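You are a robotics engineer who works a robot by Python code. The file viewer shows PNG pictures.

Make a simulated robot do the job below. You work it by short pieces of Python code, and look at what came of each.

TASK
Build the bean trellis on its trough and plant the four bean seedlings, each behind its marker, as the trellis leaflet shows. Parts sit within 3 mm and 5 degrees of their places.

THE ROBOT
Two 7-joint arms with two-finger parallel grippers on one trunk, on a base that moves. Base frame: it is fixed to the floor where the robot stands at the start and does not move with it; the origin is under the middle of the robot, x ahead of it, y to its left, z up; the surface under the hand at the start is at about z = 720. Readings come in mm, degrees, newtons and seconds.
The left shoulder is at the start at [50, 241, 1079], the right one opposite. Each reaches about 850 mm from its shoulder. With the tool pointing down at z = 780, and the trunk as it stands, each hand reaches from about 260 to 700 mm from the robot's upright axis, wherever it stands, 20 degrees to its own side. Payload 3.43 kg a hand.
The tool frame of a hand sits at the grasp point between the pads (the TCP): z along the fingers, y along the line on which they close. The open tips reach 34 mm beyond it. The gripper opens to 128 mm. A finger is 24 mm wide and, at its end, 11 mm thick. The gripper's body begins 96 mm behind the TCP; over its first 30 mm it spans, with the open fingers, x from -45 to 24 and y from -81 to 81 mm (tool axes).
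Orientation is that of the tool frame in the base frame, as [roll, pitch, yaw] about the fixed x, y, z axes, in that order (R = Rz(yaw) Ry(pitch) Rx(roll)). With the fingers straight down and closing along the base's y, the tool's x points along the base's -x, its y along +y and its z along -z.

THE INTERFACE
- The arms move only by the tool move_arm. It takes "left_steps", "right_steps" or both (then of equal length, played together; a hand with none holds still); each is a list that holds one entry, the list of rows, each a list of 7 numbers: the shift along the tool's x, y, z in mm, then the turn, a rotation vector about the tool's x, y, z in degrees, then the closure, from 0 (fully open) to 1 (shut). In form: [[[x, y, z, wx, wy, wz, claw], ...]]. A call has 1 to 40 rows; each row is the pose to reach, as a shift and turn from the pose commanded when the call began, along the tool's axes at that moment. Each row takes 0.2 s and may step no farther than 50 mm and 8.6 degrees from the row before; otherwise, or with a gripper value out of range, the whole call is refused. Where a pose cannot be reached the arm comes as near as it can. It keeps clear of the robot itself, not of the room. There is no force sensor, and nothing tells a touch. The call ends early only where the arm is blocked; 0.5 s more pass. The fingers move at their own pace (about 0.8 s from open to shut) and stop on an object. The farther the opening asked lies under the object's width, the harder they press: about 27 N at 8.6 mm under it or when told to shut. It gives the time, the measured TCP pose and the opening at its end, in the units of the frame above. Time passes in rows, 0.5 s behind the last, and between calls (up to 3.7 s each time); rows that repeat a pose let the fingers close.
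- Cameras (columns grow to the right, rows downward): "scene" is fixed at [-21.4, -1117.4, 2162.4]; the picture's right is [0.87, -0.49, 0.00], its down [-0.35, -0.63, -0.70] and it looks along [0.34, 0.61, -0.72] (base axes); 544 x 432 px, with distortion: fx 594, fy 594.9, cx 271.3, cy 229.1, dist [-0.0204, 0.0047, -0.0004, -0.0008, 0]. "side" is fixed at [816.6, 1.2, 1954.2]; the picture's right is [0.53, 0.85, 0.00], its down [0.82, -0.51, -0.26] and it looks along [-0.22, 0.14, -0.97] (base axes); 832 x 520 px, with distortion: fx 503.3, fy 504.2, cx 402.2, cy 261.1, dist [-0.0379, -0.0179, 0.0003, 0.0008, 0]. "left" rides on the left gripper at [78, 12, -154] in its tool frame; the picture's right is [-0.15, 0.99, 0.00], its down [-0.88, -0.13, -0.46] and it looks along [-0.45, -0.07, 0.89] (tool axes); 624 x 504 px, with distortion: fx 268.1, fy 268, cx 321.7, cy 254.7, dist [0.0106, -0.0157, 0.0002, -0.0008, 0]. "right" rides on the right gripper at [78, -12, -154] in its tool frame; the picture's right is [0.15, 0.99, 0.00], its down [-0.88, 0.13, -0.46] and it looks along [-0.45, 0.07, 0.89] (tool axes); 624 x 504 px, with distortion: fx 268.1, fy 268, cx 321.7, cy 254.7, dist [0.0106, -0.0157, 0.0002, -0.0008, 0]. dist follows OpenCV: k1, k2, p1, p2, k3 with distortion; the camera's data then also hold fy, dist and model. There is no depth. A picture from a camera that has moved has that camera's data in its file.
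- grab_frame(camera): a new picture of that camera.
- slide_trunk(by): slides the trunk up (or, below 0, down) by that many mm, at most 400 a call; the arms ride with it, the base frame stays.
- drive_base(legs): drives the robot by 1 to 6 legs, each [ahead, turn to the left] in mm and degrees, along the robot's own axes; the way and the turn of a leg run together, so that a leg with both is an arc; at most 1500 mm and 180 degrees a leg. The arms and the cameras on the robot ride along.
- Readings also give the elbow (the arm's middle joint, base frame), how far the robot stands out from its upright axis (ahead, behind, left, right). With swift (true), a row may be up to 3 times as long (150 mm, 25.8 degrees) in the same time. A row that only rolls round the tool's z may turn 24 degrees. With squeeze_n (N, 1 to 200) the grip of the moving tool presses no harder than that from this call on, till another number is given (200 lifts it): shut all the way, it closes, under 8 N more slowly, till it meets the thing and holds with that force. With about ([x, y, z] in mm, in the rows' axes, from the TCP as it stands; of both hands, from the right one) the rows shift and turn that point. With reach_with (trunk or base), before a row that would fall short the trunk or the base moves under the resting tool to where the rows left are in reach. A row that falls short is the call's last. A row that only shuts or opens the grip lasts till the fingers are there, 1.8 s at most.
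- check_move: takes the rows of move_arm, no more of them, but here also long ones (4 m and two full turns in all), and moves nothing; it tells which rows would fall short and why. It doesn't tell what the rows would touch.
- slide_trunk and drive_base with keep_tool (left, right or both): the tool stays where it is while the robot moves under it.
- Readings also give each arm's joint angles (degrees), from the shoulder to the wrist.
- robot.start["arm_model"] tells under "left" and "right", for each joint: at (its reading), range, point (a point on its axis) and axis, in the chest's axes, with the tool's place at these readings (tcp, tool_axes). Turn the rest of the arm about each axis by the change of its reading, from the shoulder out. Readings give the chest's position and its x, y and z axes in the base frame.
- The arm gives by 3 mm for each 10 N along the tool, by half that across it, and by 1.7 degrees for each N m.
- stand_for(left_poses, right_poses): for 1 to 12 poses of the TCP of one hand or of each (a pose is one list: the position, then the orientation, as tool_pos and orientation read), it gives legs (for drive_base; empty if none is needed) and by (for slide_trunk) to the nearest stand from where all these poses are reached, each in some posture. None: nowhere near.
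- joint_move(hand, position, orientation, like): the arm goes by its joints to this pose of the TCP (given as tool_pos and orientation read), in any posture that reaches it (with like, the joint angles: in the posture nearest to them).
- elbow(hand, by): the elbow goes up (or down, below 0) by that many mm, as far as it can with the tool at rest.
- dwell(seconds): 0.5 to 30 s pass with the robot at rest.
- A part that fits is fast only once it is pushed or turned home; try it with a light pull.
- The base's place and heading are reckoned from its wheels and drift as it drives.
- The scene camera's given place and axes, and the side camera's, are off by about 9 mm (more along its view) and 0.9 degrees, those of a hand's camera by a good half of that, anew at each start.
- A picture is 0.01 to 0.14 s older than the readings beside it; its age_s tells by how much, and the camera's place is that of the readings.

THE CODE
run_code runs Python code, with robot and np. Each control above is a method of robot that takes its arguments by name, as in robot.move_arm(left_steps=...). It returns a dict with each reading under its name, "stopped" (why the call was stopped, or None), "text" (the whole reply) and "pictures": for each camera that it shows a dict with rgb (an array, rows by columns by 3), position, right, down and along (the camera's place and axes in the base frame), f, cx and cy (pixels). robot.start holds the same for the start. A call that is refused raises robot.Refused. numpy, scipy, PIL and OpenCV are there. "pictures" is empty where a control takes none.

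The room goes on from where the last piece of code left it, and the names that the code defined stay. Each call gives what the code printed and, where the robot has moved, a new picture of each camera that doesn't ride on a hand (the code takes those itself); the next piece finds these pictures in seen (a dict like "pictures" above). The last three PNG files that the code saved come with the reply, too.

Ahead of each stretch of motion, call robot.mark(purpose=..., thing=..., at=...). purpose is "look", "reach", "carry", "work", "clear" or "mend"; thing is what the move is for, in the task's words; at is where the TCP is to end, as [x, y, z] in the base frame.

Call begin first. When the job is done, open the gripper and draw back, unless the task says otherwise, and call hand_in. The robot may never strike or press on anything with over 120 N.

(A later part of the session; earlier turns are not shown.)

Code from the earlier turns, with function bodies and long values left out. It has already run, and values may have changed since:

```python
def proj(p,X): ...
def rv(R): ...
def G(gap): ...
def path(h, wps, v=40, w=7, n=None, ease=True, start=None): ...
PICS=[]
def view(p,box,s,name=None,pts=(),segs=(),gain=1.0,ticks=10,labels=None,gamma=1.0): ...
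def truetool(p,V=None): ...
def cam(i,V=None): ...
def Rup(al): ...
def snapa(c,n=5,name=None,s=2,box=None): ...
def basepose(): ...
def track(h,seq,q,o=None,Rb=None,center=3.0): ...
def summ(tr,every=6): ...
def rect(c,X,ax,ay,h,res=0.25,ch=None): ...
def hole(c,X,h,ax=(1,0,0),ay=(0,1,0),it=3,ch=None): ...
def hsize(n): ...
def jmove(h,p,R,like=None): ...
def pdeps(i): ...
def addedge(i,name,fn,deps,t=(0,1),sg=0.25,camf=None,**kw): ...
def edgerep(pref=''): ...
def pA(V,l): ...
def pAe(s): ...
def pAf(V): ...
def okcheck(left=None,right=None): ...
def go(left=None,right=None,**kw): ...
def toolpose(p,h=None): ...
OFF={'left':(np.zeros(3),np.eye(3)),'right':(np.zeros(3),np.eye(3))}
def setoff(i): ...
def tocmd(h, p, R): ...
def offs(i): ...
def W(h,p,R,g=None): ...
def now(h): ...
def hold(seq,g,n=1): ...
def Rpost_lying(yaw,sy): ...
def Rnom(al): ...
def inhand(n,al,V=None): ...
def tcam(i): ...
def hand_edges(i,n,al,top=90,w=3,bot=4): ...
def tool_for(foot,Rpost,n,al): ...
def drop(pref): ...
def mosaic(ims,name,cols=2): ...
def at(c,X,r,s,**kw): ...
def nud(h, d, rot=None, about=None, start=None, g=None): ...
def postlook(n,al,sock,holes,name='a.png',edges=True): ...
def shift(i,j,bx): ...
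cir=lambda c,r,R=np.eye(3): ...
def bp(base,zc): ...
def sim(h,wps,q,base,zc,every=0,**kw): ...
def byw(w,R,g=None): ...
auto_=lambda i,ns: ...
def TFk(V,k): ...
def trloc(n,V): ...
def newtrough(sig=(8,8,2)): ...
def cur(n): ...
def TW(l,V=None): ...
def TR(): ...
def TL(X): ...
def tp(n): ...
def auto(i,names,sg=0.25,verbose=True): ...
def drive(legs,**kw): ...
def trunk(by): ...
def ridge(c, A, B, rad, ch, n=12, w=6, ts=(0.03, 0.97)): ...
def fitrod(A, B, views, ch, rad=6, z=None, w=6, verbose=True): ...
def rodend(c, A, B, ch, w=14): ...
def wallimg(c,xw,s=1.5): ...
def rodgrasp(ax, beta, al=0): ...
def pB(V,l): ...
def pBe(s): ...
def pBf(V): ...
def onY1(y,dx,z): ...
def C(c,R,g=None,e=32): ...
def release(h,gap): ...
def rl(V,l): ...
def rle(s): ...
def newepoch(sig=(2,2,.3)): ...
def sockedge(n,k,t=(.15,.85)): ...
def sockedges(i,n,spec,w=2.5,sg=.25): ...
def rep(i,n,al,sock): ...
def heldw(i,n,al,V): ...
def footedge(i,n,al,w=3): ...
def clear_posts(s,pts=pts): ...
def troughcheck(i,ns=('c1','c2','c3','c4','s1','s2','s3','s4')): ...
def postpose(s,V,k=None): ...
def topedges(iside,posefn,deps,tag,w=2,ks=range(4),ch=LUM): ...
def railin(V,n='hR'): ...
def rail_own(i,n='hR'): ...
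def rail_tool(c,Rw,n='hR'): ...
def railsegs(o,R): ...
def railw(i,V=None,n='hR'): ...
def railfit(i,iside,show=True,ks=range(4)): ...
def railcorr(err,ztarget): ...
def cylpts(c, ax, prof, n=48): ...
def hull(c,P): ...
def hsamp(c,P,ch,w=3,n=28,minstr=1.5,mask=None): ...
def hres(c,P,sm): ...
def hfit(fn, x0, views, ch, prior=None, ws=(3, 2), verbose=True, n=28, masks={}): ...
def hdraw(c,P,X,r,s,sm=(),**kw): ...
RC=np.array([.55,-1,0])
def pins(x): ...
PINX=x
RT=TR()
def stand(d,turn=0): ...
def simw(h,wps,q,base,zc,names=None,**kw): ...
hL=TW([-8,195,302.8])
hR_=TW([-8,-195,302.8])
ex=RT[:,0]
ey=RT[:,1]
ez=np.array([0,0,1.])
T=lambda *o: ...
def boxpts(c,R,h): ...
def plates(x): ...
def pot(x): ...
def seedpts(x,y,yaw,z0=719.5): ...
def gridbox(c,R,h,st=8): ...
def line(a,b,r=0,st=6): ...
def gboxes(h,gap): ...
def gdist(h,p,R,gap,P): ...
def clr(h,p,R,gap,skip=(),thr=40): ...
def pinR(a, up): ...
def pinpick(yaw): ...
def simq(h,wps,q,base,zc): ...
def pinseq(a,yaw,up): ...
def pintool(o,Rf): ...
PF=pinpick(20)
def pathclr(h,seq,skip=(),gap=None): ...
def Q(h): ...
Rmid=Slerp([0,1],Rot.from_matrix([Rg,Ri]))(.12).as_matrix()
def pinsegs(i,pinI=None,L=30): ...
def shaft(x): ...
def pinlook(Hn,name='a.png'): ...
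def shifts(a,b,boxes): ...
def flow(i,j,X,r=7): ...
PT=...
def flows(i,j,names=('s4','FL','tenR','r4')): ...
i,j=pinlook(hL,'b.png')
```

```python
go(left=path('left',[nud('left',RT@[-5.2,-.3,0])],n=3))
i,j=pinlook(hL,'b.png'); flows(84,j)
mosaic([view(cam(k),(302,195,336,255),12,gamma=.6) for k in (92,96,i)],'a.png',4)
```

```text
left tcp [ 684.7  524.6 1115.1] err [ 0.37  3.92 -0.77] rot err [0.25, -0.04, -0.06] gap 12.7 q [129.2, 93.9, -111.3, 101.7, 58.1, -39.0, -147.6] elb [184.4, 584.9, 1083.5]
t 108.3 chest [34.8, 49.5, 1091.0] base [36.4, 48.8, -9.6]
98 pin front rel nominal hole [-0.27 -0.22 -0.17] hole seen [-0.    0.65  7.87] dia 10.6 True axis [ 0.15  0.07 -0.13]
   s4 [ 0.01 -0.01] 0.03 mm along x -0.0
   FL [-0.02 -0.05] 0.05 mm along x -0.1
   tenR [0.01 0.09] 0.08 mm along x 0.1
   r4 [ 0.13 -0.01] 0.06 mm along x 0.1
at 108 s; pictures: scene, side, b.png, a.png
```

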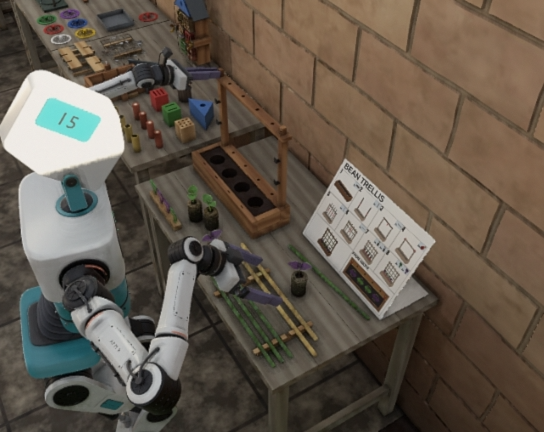

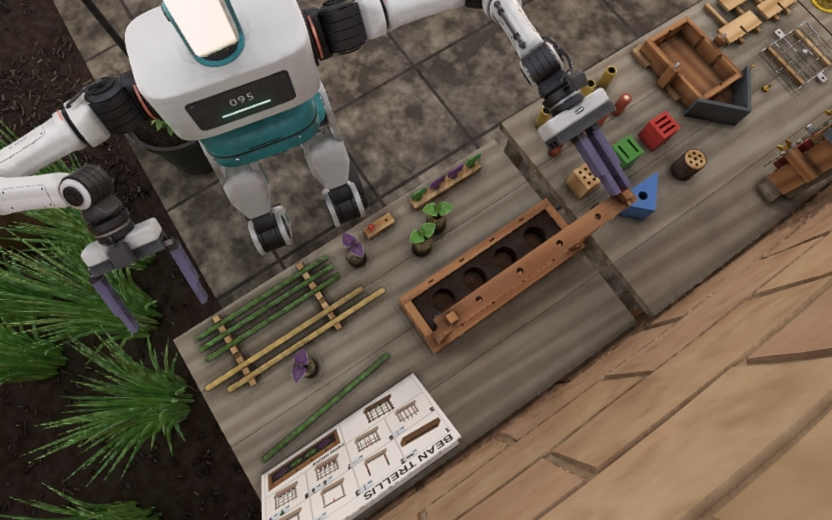

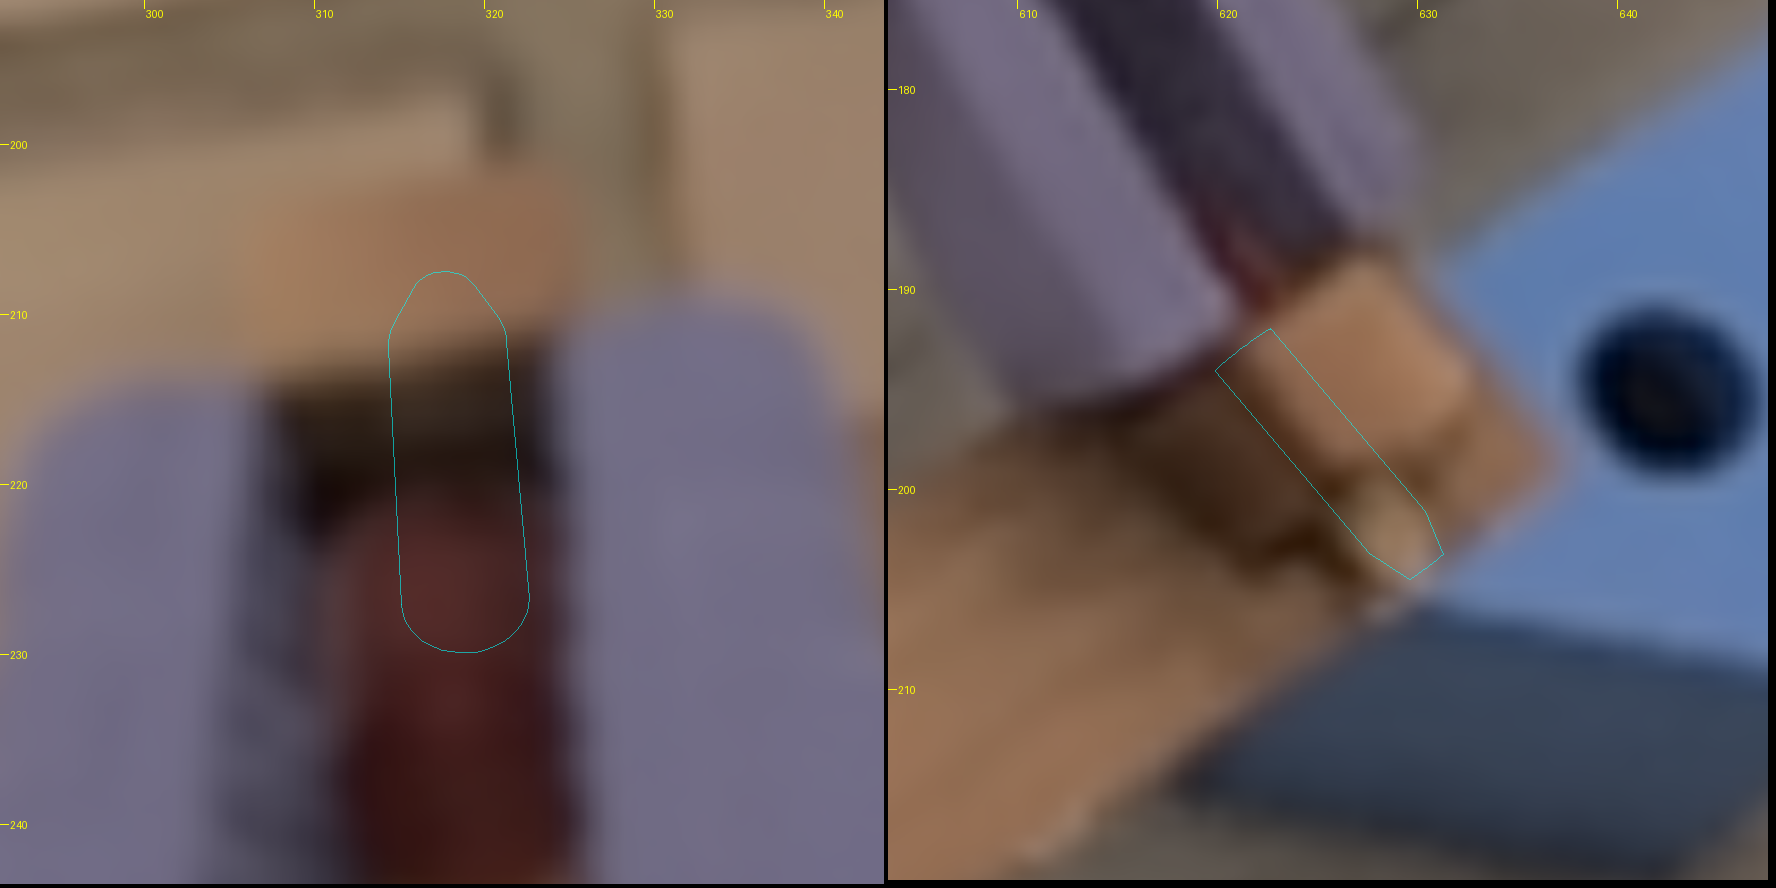

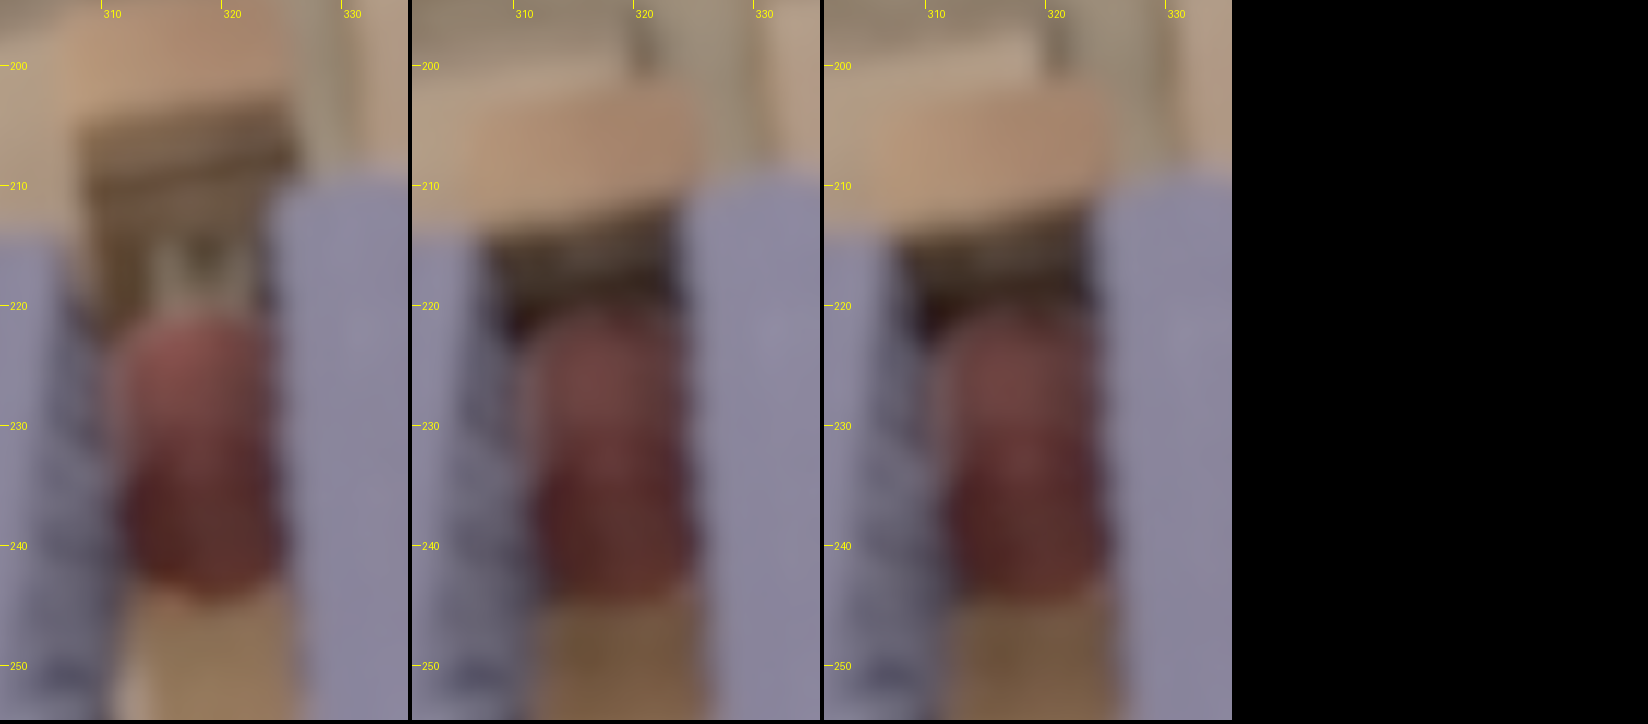

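```python
robot.mark(purpose='clear',thing='red pin',at=(now('left')[0]-ex*35).tolist())
release('left',30)
setoff(82); OFF['left']=(OFF['left'][0],np.eye(3))
g,Rg=pintool(np.array([423.9,145.6,750.0]),PF); print(clr('left',g,Rg,30))
s1=[nud('left',-ex*12),nud('left',-ex*35)]
s2=path('left',[W('left',g+[20,35,140],Rmid),W('left',g+[0,0,38],Rg,G(28))],start=s1[-1])
seq=s1+s2; print(len(seq),pathclr('left',seq)); summ(track('left',seq,Q('left')),6)
robot.mark(purpose='reach',thing='red pin',at=g.tolist())
go(left=seq)
i=snapa('left',6,'a.png',2)['id']; j=snapa('side',6)['id']; c=cam(i); print(i,j); flows(84,j)
x,sm=hfit(pins,PINX,[(c,[0])],RC,prior=[5,5,5,5,.05,1,1]); print(x, x-PINX)
mosaic([hdraw(c,pins(PINX),[423,145,750.],30,14,np.concatenate([s for cc,k,s in sm]),gamma=.8),hdraw(cam(j),[cylpts(hL,ex,[(-16,6.7),(0,6.7)]),cylpts(hL,ex,[(0,3),(21.5,3),(25.5,1.8)])],hL,22,19,gamma=.8)],'b.png',2)
```

```text
gap 29.7 t 109.1
{'P1': (21.4, 3), 'pholder': (8.0, 0)}
18 {'postL': (14.4, 2), 'rail': (10.8, 0), 'P1': (21.8, 3)}
  max err 0.2 min margin 18 min elbow z 1066
      [ 128.   96. -108.  105.   57.  -41. -147.] [ 171.  586. 1078.] 0.2
      [ 120.   81.  -87.  126.   74.  -90. -118.] [ 236.  567. 1126.] 0.1
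      [ 119.   54. -104.  119.  105.  -88.  -91.] [ 337.  487. 1183.] 0.1
      [  94.   45. -102.  109.  105.  -80.  -89.] [ 388.  443. 1104.] 0.2
left tcp [434.8 148.6 824.4] err [-0.18  4.28 -1.18] rot err [-0.09, -0.03, 0.09] gap 27.5 q [103.7, 43.8, -113.9, 109.3, 110.6, -73.2, -91.9] elb [387.5, 437.6, 1137.3]
t 113.3 chest [34.9, 49.8, 1088.5] base [36.3, 48.8, -9.6]
100 101
   s4 [0. 0.] 0.03 mm along x 0.0
   FL [ 0.04 -0.03] 0.06 mm along x 0.0
   tenR [0.09 0.02] 0.07 mm along x 0.1
   r4 [-0.03 -0.18] 0.03 mm along x -0.3
  view 100 0 28 mean 0.04 sd 0.33
[424.35 145.74 421.94 190.38 765.76   6.56  15.2 ] [ 1.14  0.14  0.    0.   -0.   -0.04  0.02]
at 113 s; pictures: scene, side, a.png, b.png
```

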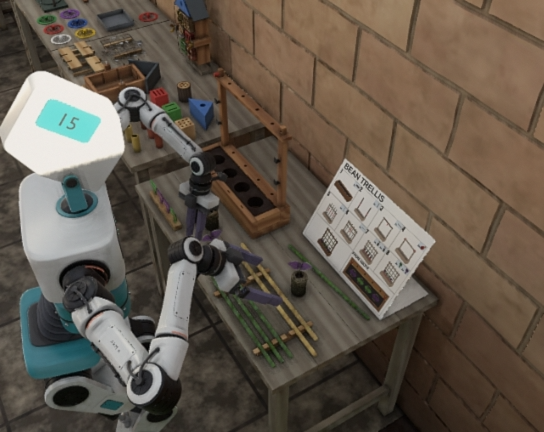

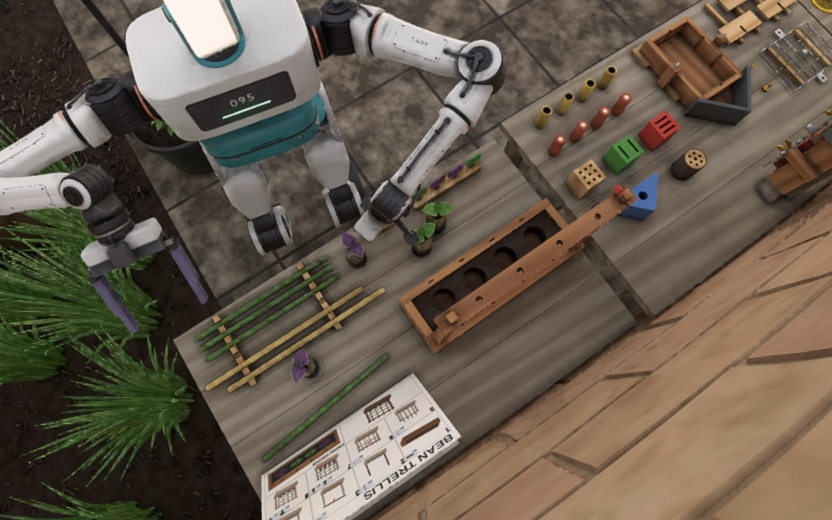

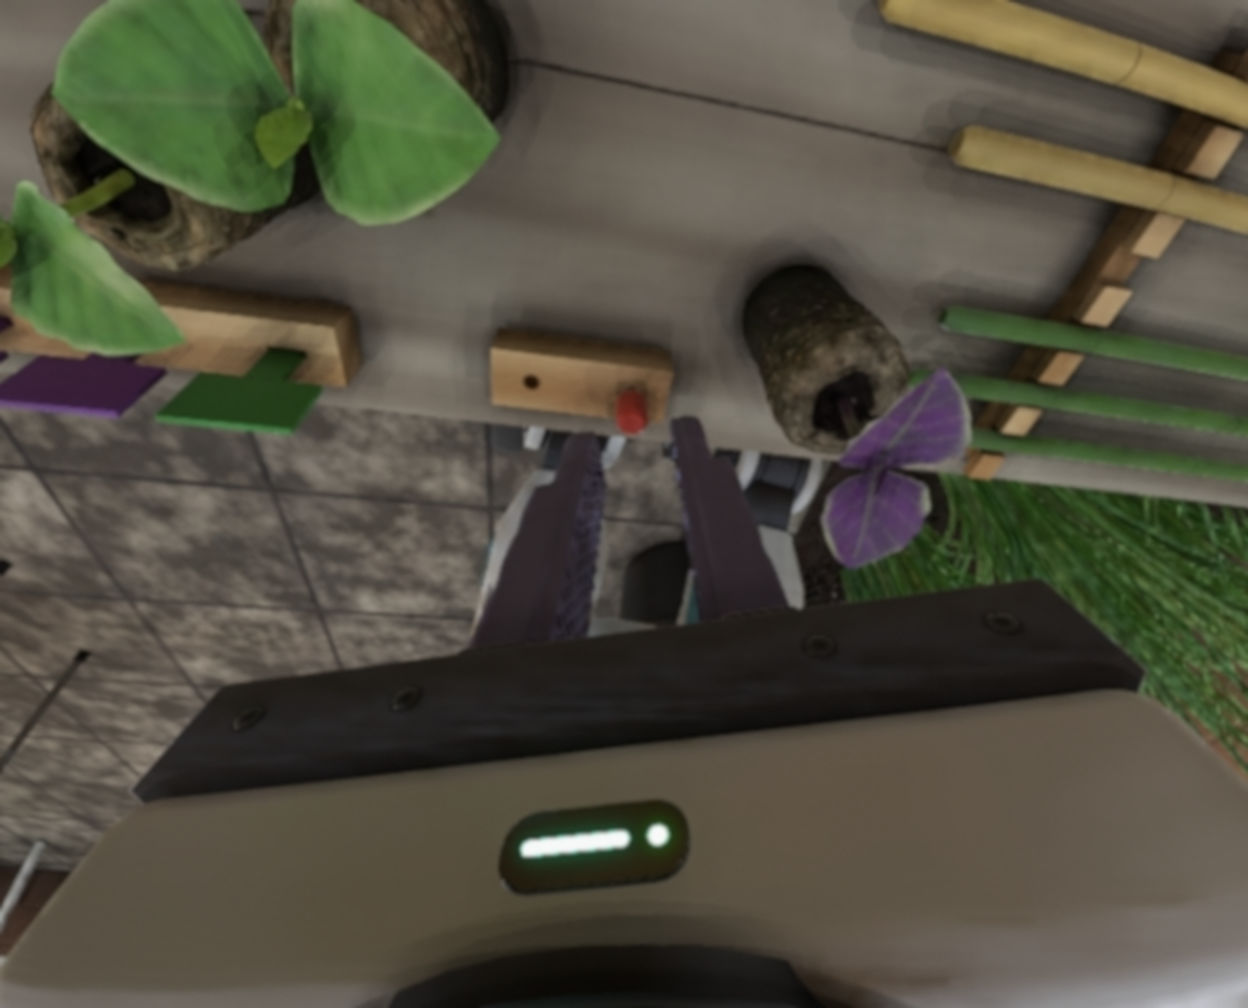

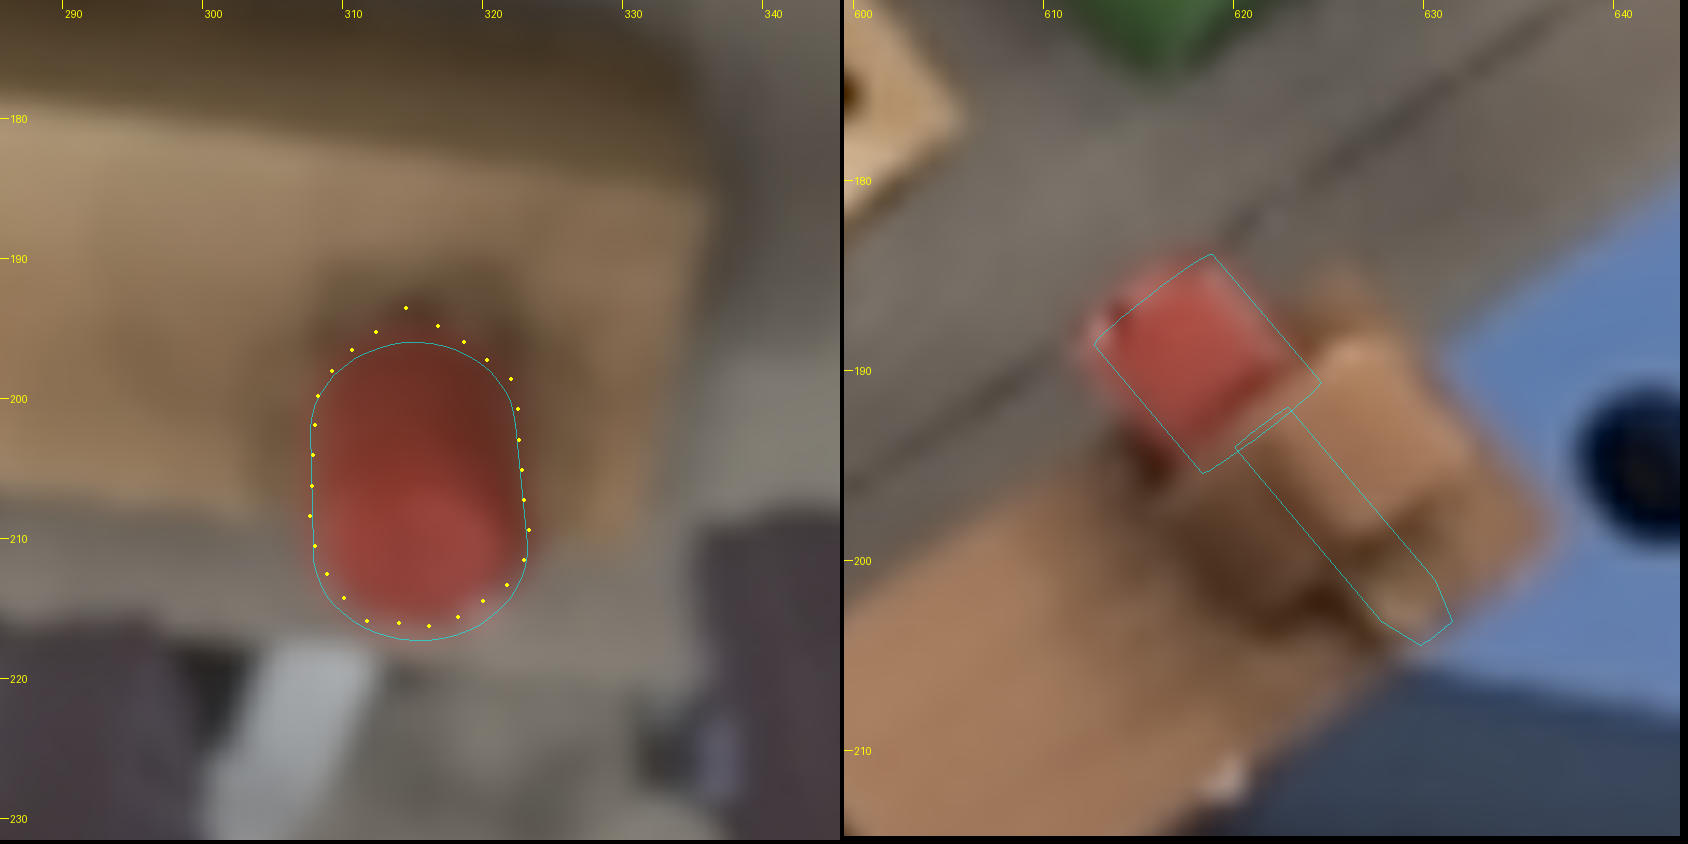

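```python
setoff(100); OFF['left']=(OFF['left'][0]+[0,.4,0],OFF['left'][1])
X2=np.array([424.0,145.7,750.0]); g,Rg=pintool(X2,PF)
seq=path('left',[W('left',g,Rg,G(25))],v=16)
go(left=hold(hold(seq,G(25)),1.0))
i=snapa('left',6)['id']; print(i); t,R=truetool(PICS[i]); print(t-g,rv(R@Rg.T),'pin in hand',R.T@(X2-t))
mosaic([view(cam(k),(302,195,336,255),12,gamma=.6) for k in (82,i)],'a.png',4)
setoff(i)
a=nud('left',[0,0,18]); b=nud('left',[0,0,45]); s1=path('left',[a,b],v=18,ease=False)
e,Ri=pintool(hR_-ex*40+[0,0,0],RT)
s2=path('left',[W('left',g+[10,8,140],Rmid),W('left',e-ex*35,Ri),W('left',e,Ri)],start=s1[-1])
seq=s1+s2; print(len(seq),pathclr('left',seq,gap=13)); summ(track('left',seq,Q('left')),4); print(okcheck(seq))
```

```text
left tcp [436.1 149.  787.1] err [ 1.12  3.3  -0.65] rot err [-0.01, 0.05, -0.11] gap 12.4 q [99.1, 43.0, -115.3, 108.1, 106.4, -69.9, -92.0] elb [391.4, 432.3, 1117.6]
t 115.0 chest [35.0, 49.7, 1088.5] base [36.4, 48.8, -9.6]
102
[ 0.54 -0.04  0.2 ] [ 0.18 -0.05 -0.1 ] pin in hand [-3.04 -0.11 38.73]
19 {'P1': (28.9, 3), 'pholder': (22.7, 0), 'rail': (37.3, 2)}
  max err 0.2 min margin 21 min elbow z 1119
      [  99.   44. -112.  109.  107.  -73.  -91.] [ 392.  436. 1119.] 0.0
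      [ 108.   47. -103.  114.  109.  -84.  -86.] [ 375.  452. 1155.] 0.2
      [ 128.   43. -104.  121.  102.  -87.  -81.] [ 347.  441. 1234.] 0.0
      [ 136.   38. -106.  123.   82.  -88.  -79.] [ 336.  420. 1268.] 0.0
      [ 128.   36. -111.  122.   44.  -86.  -77.] [ 361.  409. 1242.] 0.0
      [ 122.   37. -110.  116.   37.  -82.  -82.] [ 374.  410. 1220.] 0.0
True
at 115 s; pictures: scene, side, a.png
```

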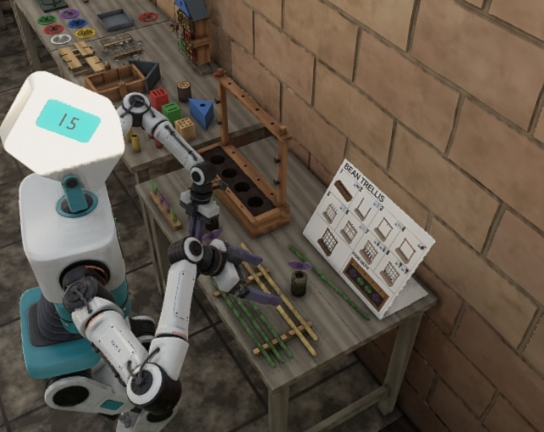

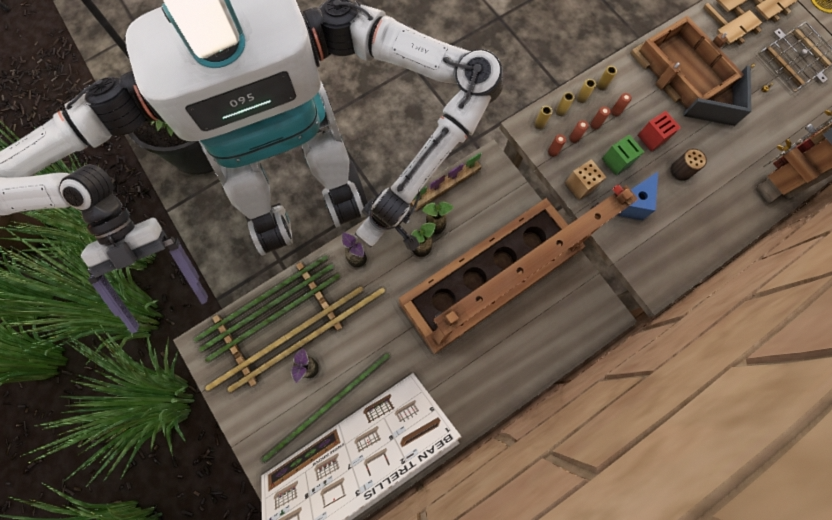

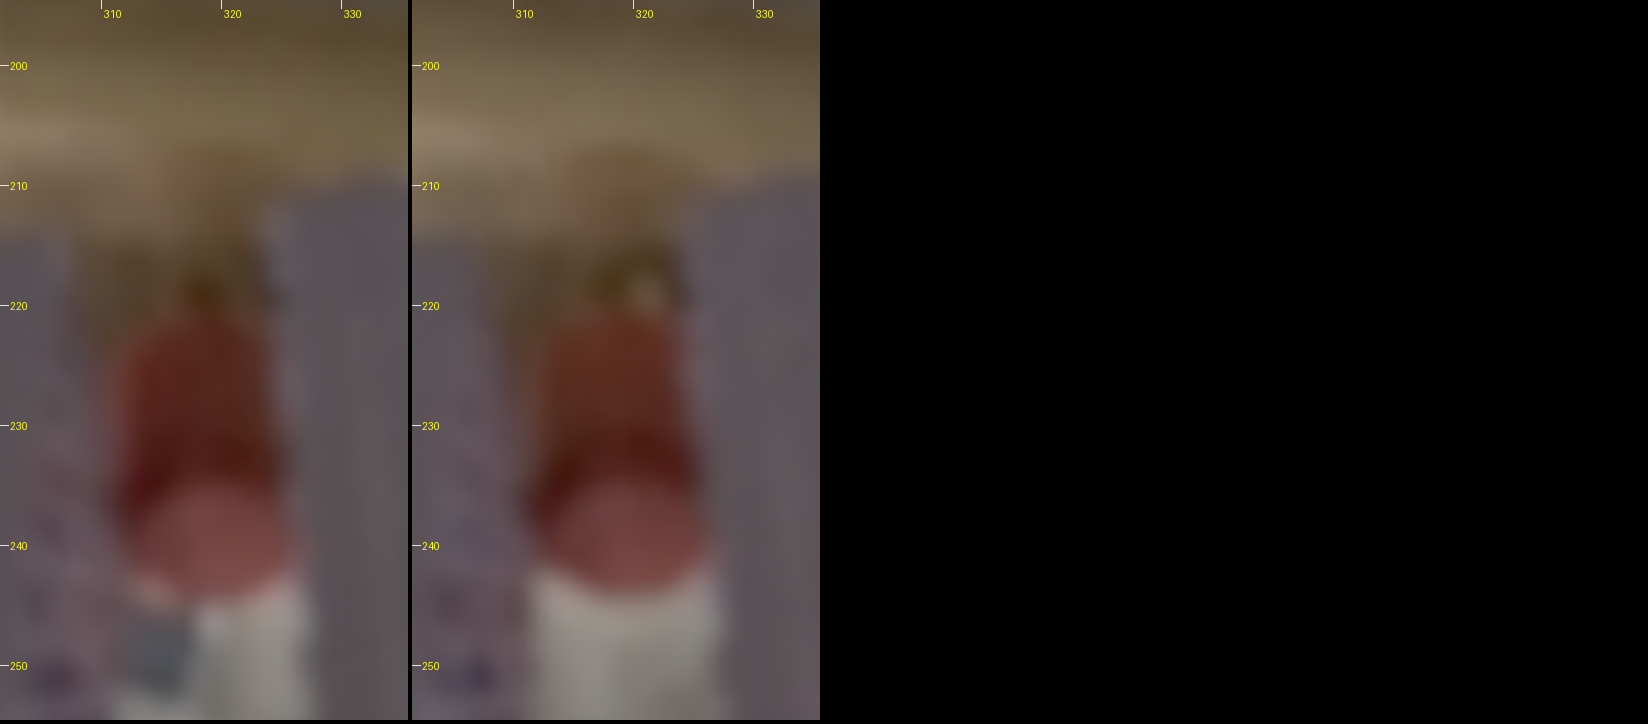

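```python
robot.mark(purpose='carry',thing='red pin',at=pintool(hR_,RT)[0].tolist())
go(left=seq)
i,j=pinlook(hR_); k=snapa('right',8)['id']; o,ax=pinsegs(i); P=[cylpts(o,ax,[(0,3),(21.5,3),(25.5,1.8)])]
hdraw(cam(k),P,o+ax*22,32,18,gamma=.8,pts=[hR_]).save('b.png'); print(i,j,k)
r=hole(cam(k),hR_,7,ax=ey,ay=ez); print('right cam hole',RT.T@(r[0]-hR_))
```

```text
left tcp [ 661.8  132.3 1114.4] err [-0.37  3.2  -1.64] rot err [0.03, -0.14, 0.07] gap 12.4 q [129.9, 34.6, -119.4, 115.9, 40.1, -77.7, -75.9] elb [359.8, 402.6, 1253.6]
t 119.4 chest [35.4, 50.6, 1089.2] base [36.3, 48.8, -9.6]
103 pin front rel nominal hole [-40.54  -0.15  -0.31] hole seen [0.   0.78 1.03] dia 6.4 False axis [-0.03 -0.05  0.17]
103 104 105
right cam hole [0.  0.9 0.2]
at 119 s; pictures: scene, side, a.png, b.png
```

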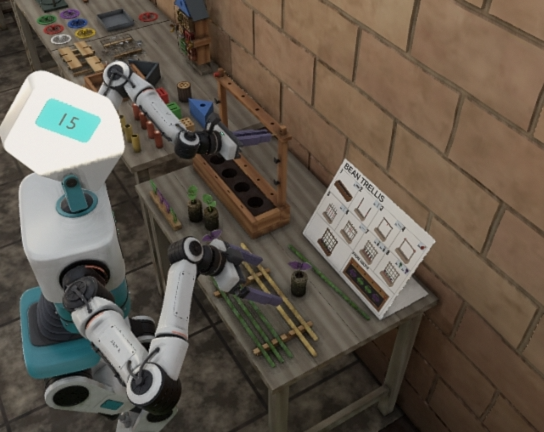

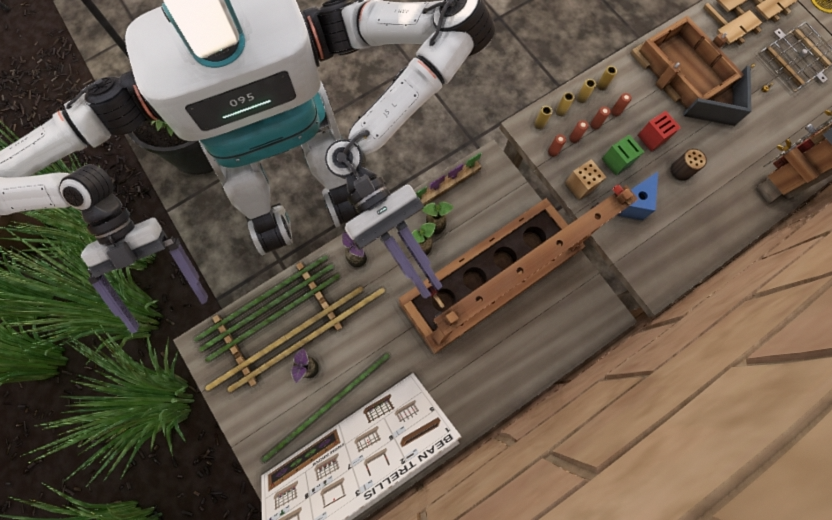

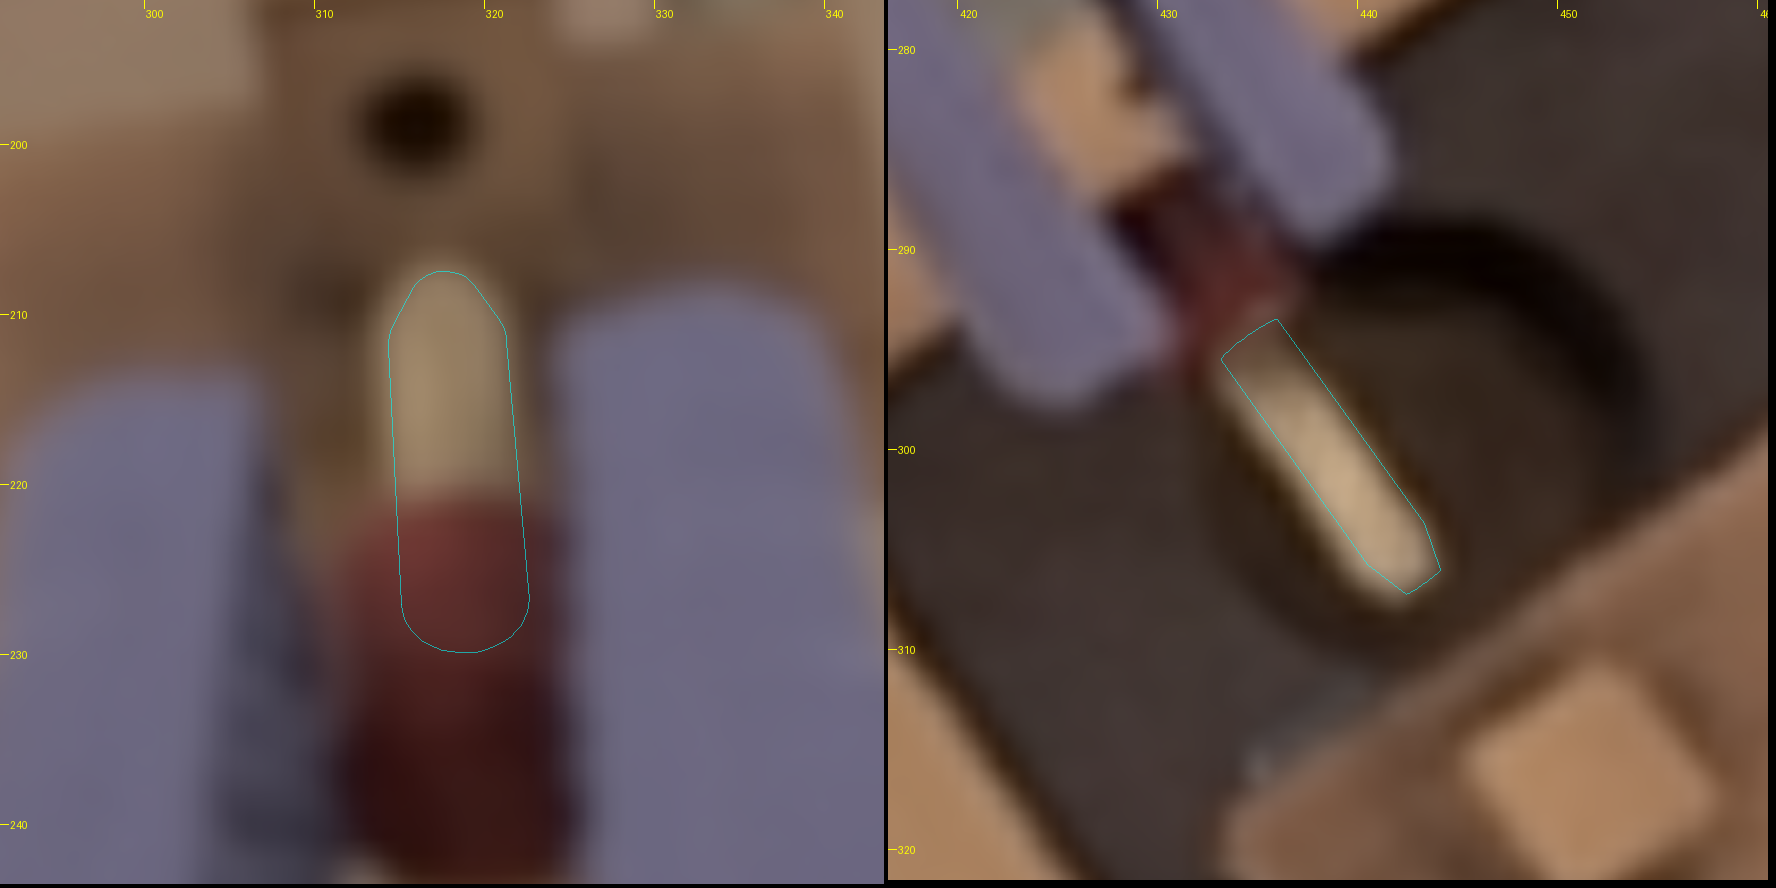

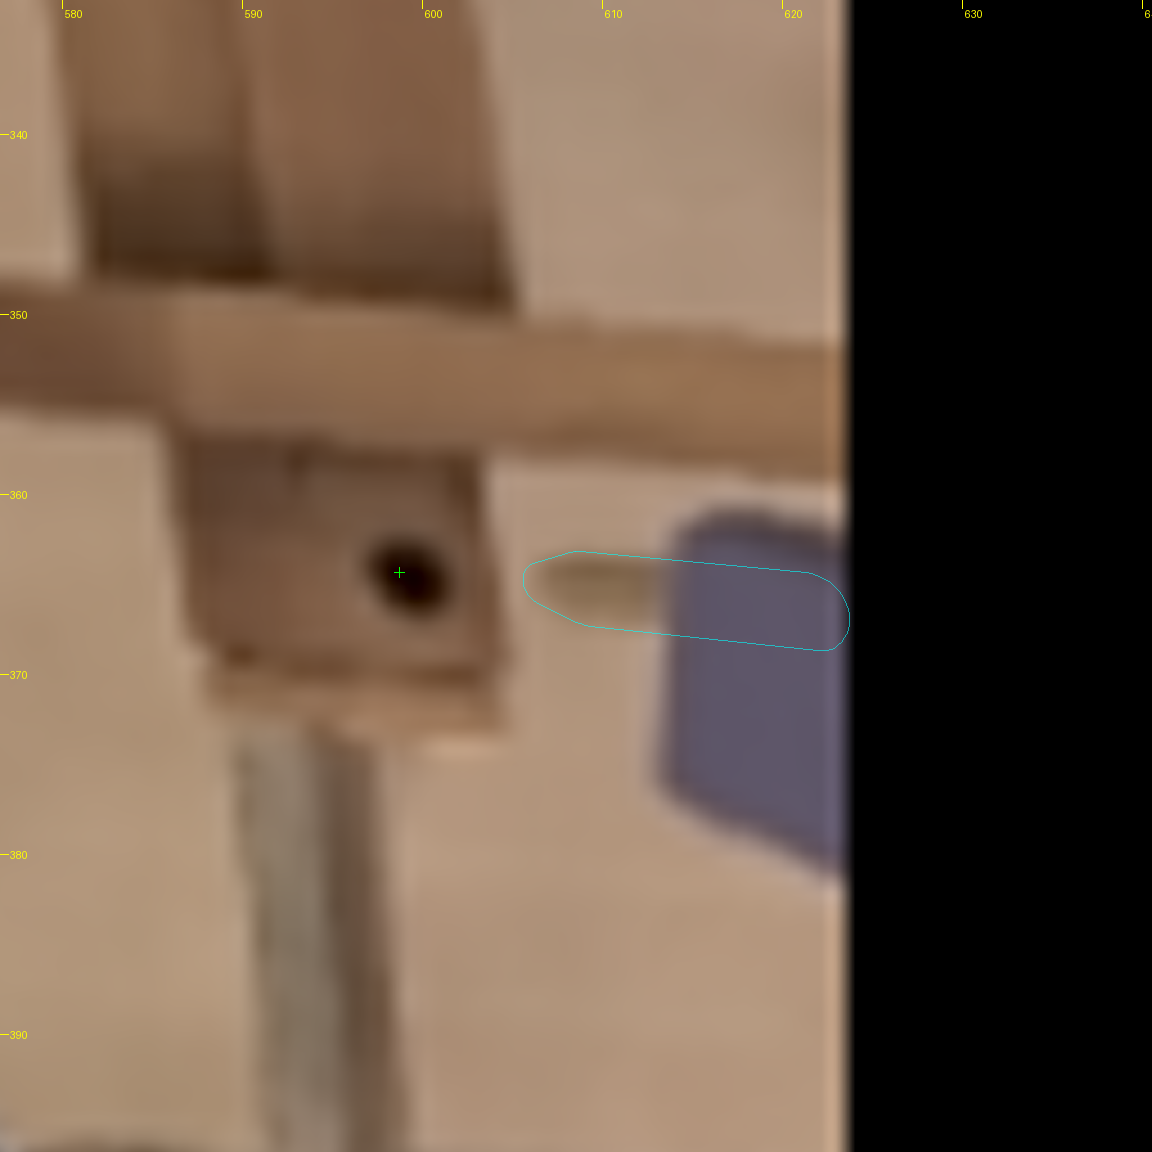

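```python
go(left=path('left',[nud('left',RT@[13.0,0.85,0.8])],n=2))
i,j=pinlook(hR_); k=snapa('right',8)['id']; o,ax=pinsegs(i); P=[cylpts(o,ax,[(0,3),(21.5,3),(25.5,1.8)])]
hdraw(cam(k),P,o+ax*22,16,30,gamma=.8,pts=[hR_]).save('b.png'); print(i,j,k)
```

```text
left tcp [ 675.5  133.6 1114.7] err [ 0.38  3.06 -2.14] rot err [0.03, -0.04, 0.17] gap 12.4 q [129.0, 34.4, -119.5, 113.1, 39.7, -75.8, -77.1] elb [363.0, 401.7, 1249.5]
t 120.3 chest [35.4, 50.6, 1089.2] base [36.3, 48.8, -9.6]
106 pin front rel nominal hole [-26.82   0.54   0.16] hole seen [ 0.    1.47 -0.15] dia 8.3 True axis [-0.04 -0.01  0.29]
106 107 108
at 120 s; pictures: scene, side, a.png, b.png
```

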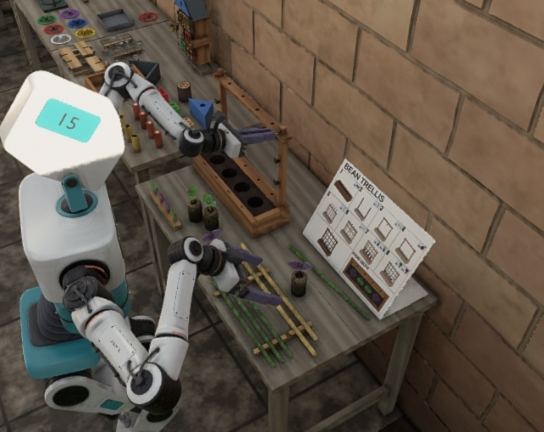

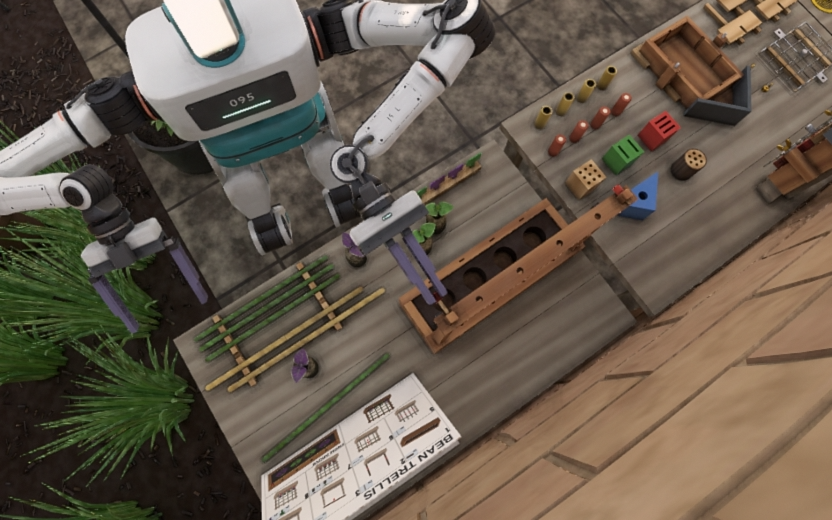

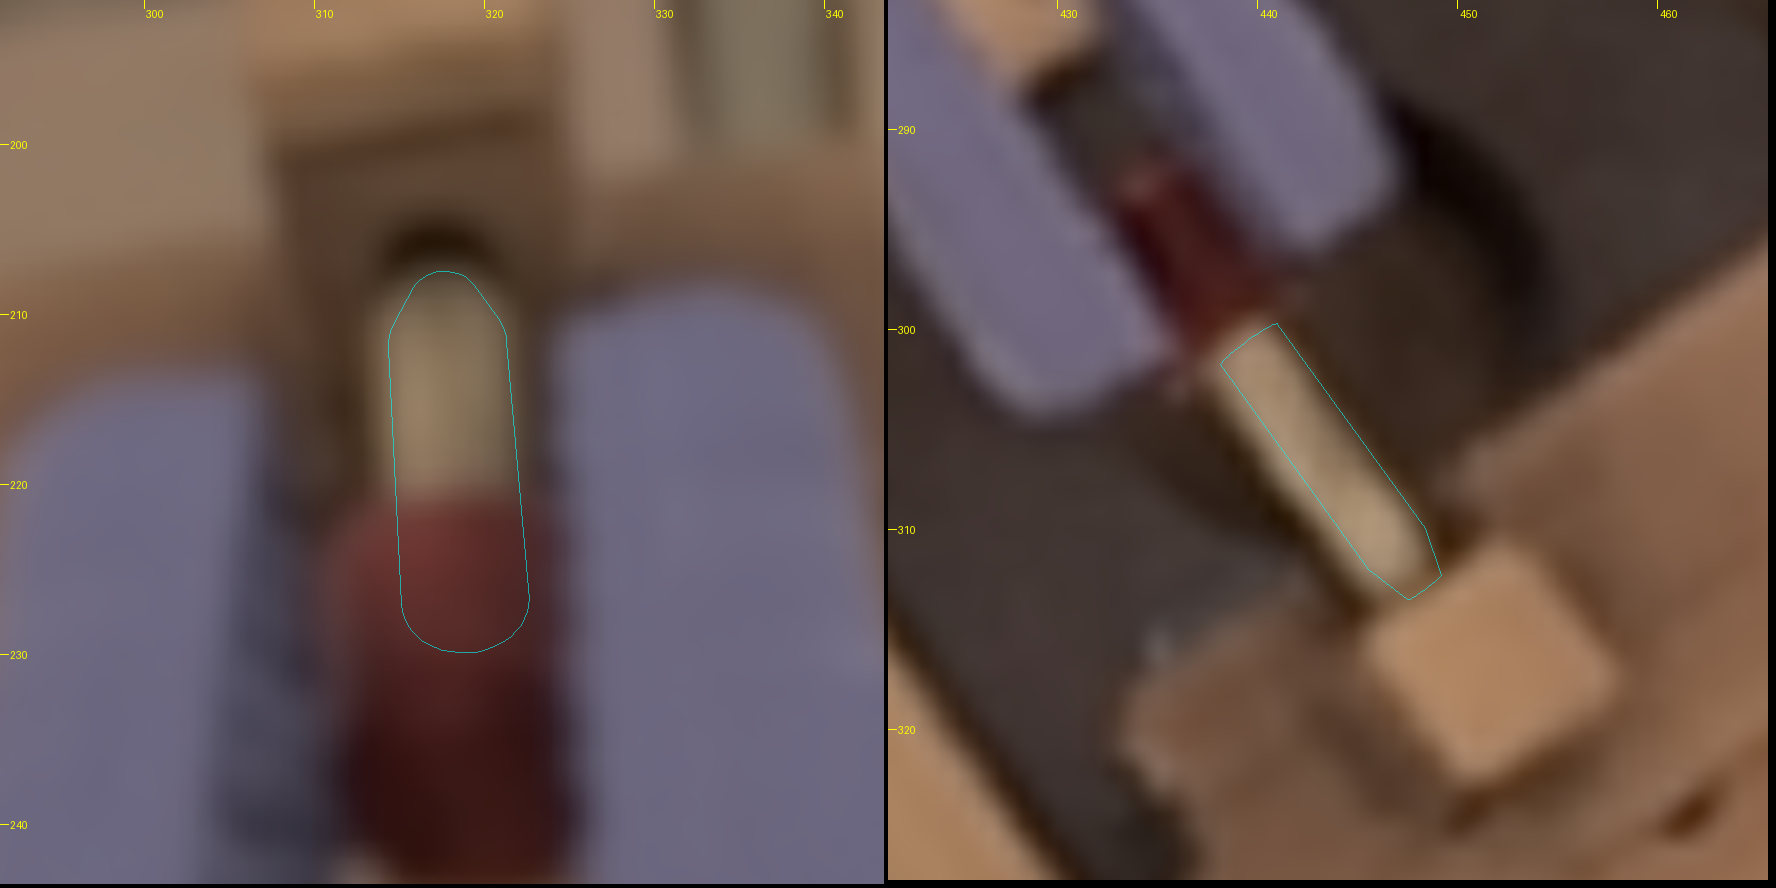

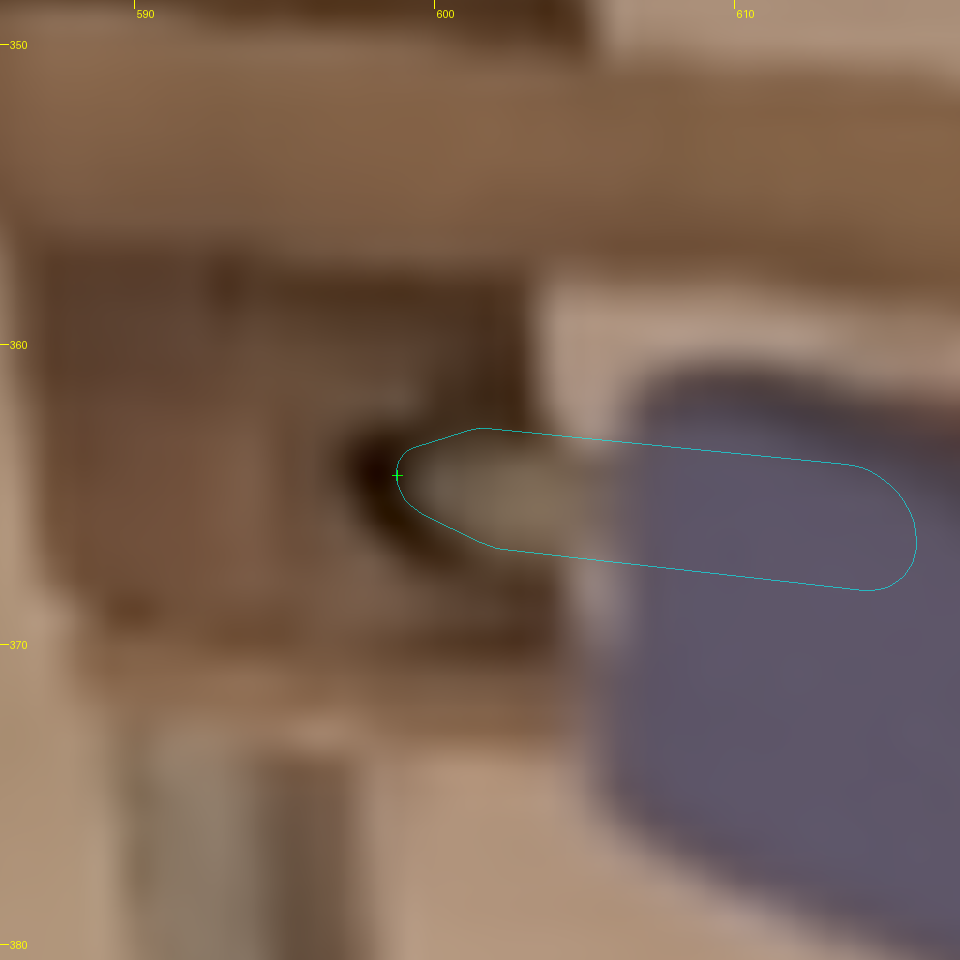

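```python
PT['r1']=TW([0,-135,291.5]); PT['s1']=TW([-120,-135,0])
go(left=path('left',[nud('left',RT@[1.5,0.05,0.45]),nud('left',RT@[15,0.05,0.5])],n=4,ease=False))
i,j=pinlook(hR_); flows(104,j,('BR','s4','r1','r4'))
```

```text
left tcp [ 691.8  135.6 1116.7] err [ 1.7   4.33 -0.64] rot err [-0.0, 0.06, 0.17] gap 12.4 q [128.1, 34.1, -119.6, 110.1, 39.3, -73.7, -78.4] elb [366.1, 399.5, 1246.9]
t 121.5 chest [35.4, 50.6, 1089.2] base [36.3, 48.8, -9.6]
109 pin front rel nominal hole [-11.23   1.31   1.57] hole seen [ 0.   -0.48 -2.88] dia 10.1 True axis [-0.05  0.    0.25]
   BR [ 0.05 -0.03] 0.05 mm along x 0.0
   s4 [-0.02  0.04] 0.02 mm along x 0.0
   r1 [1.03 0.56] 0.35 mm along x 1.8
   r4 [0.46 0.3 ] 0.07 mm along x 0.9
at 121 s; pictures: scene, side, a.png
```

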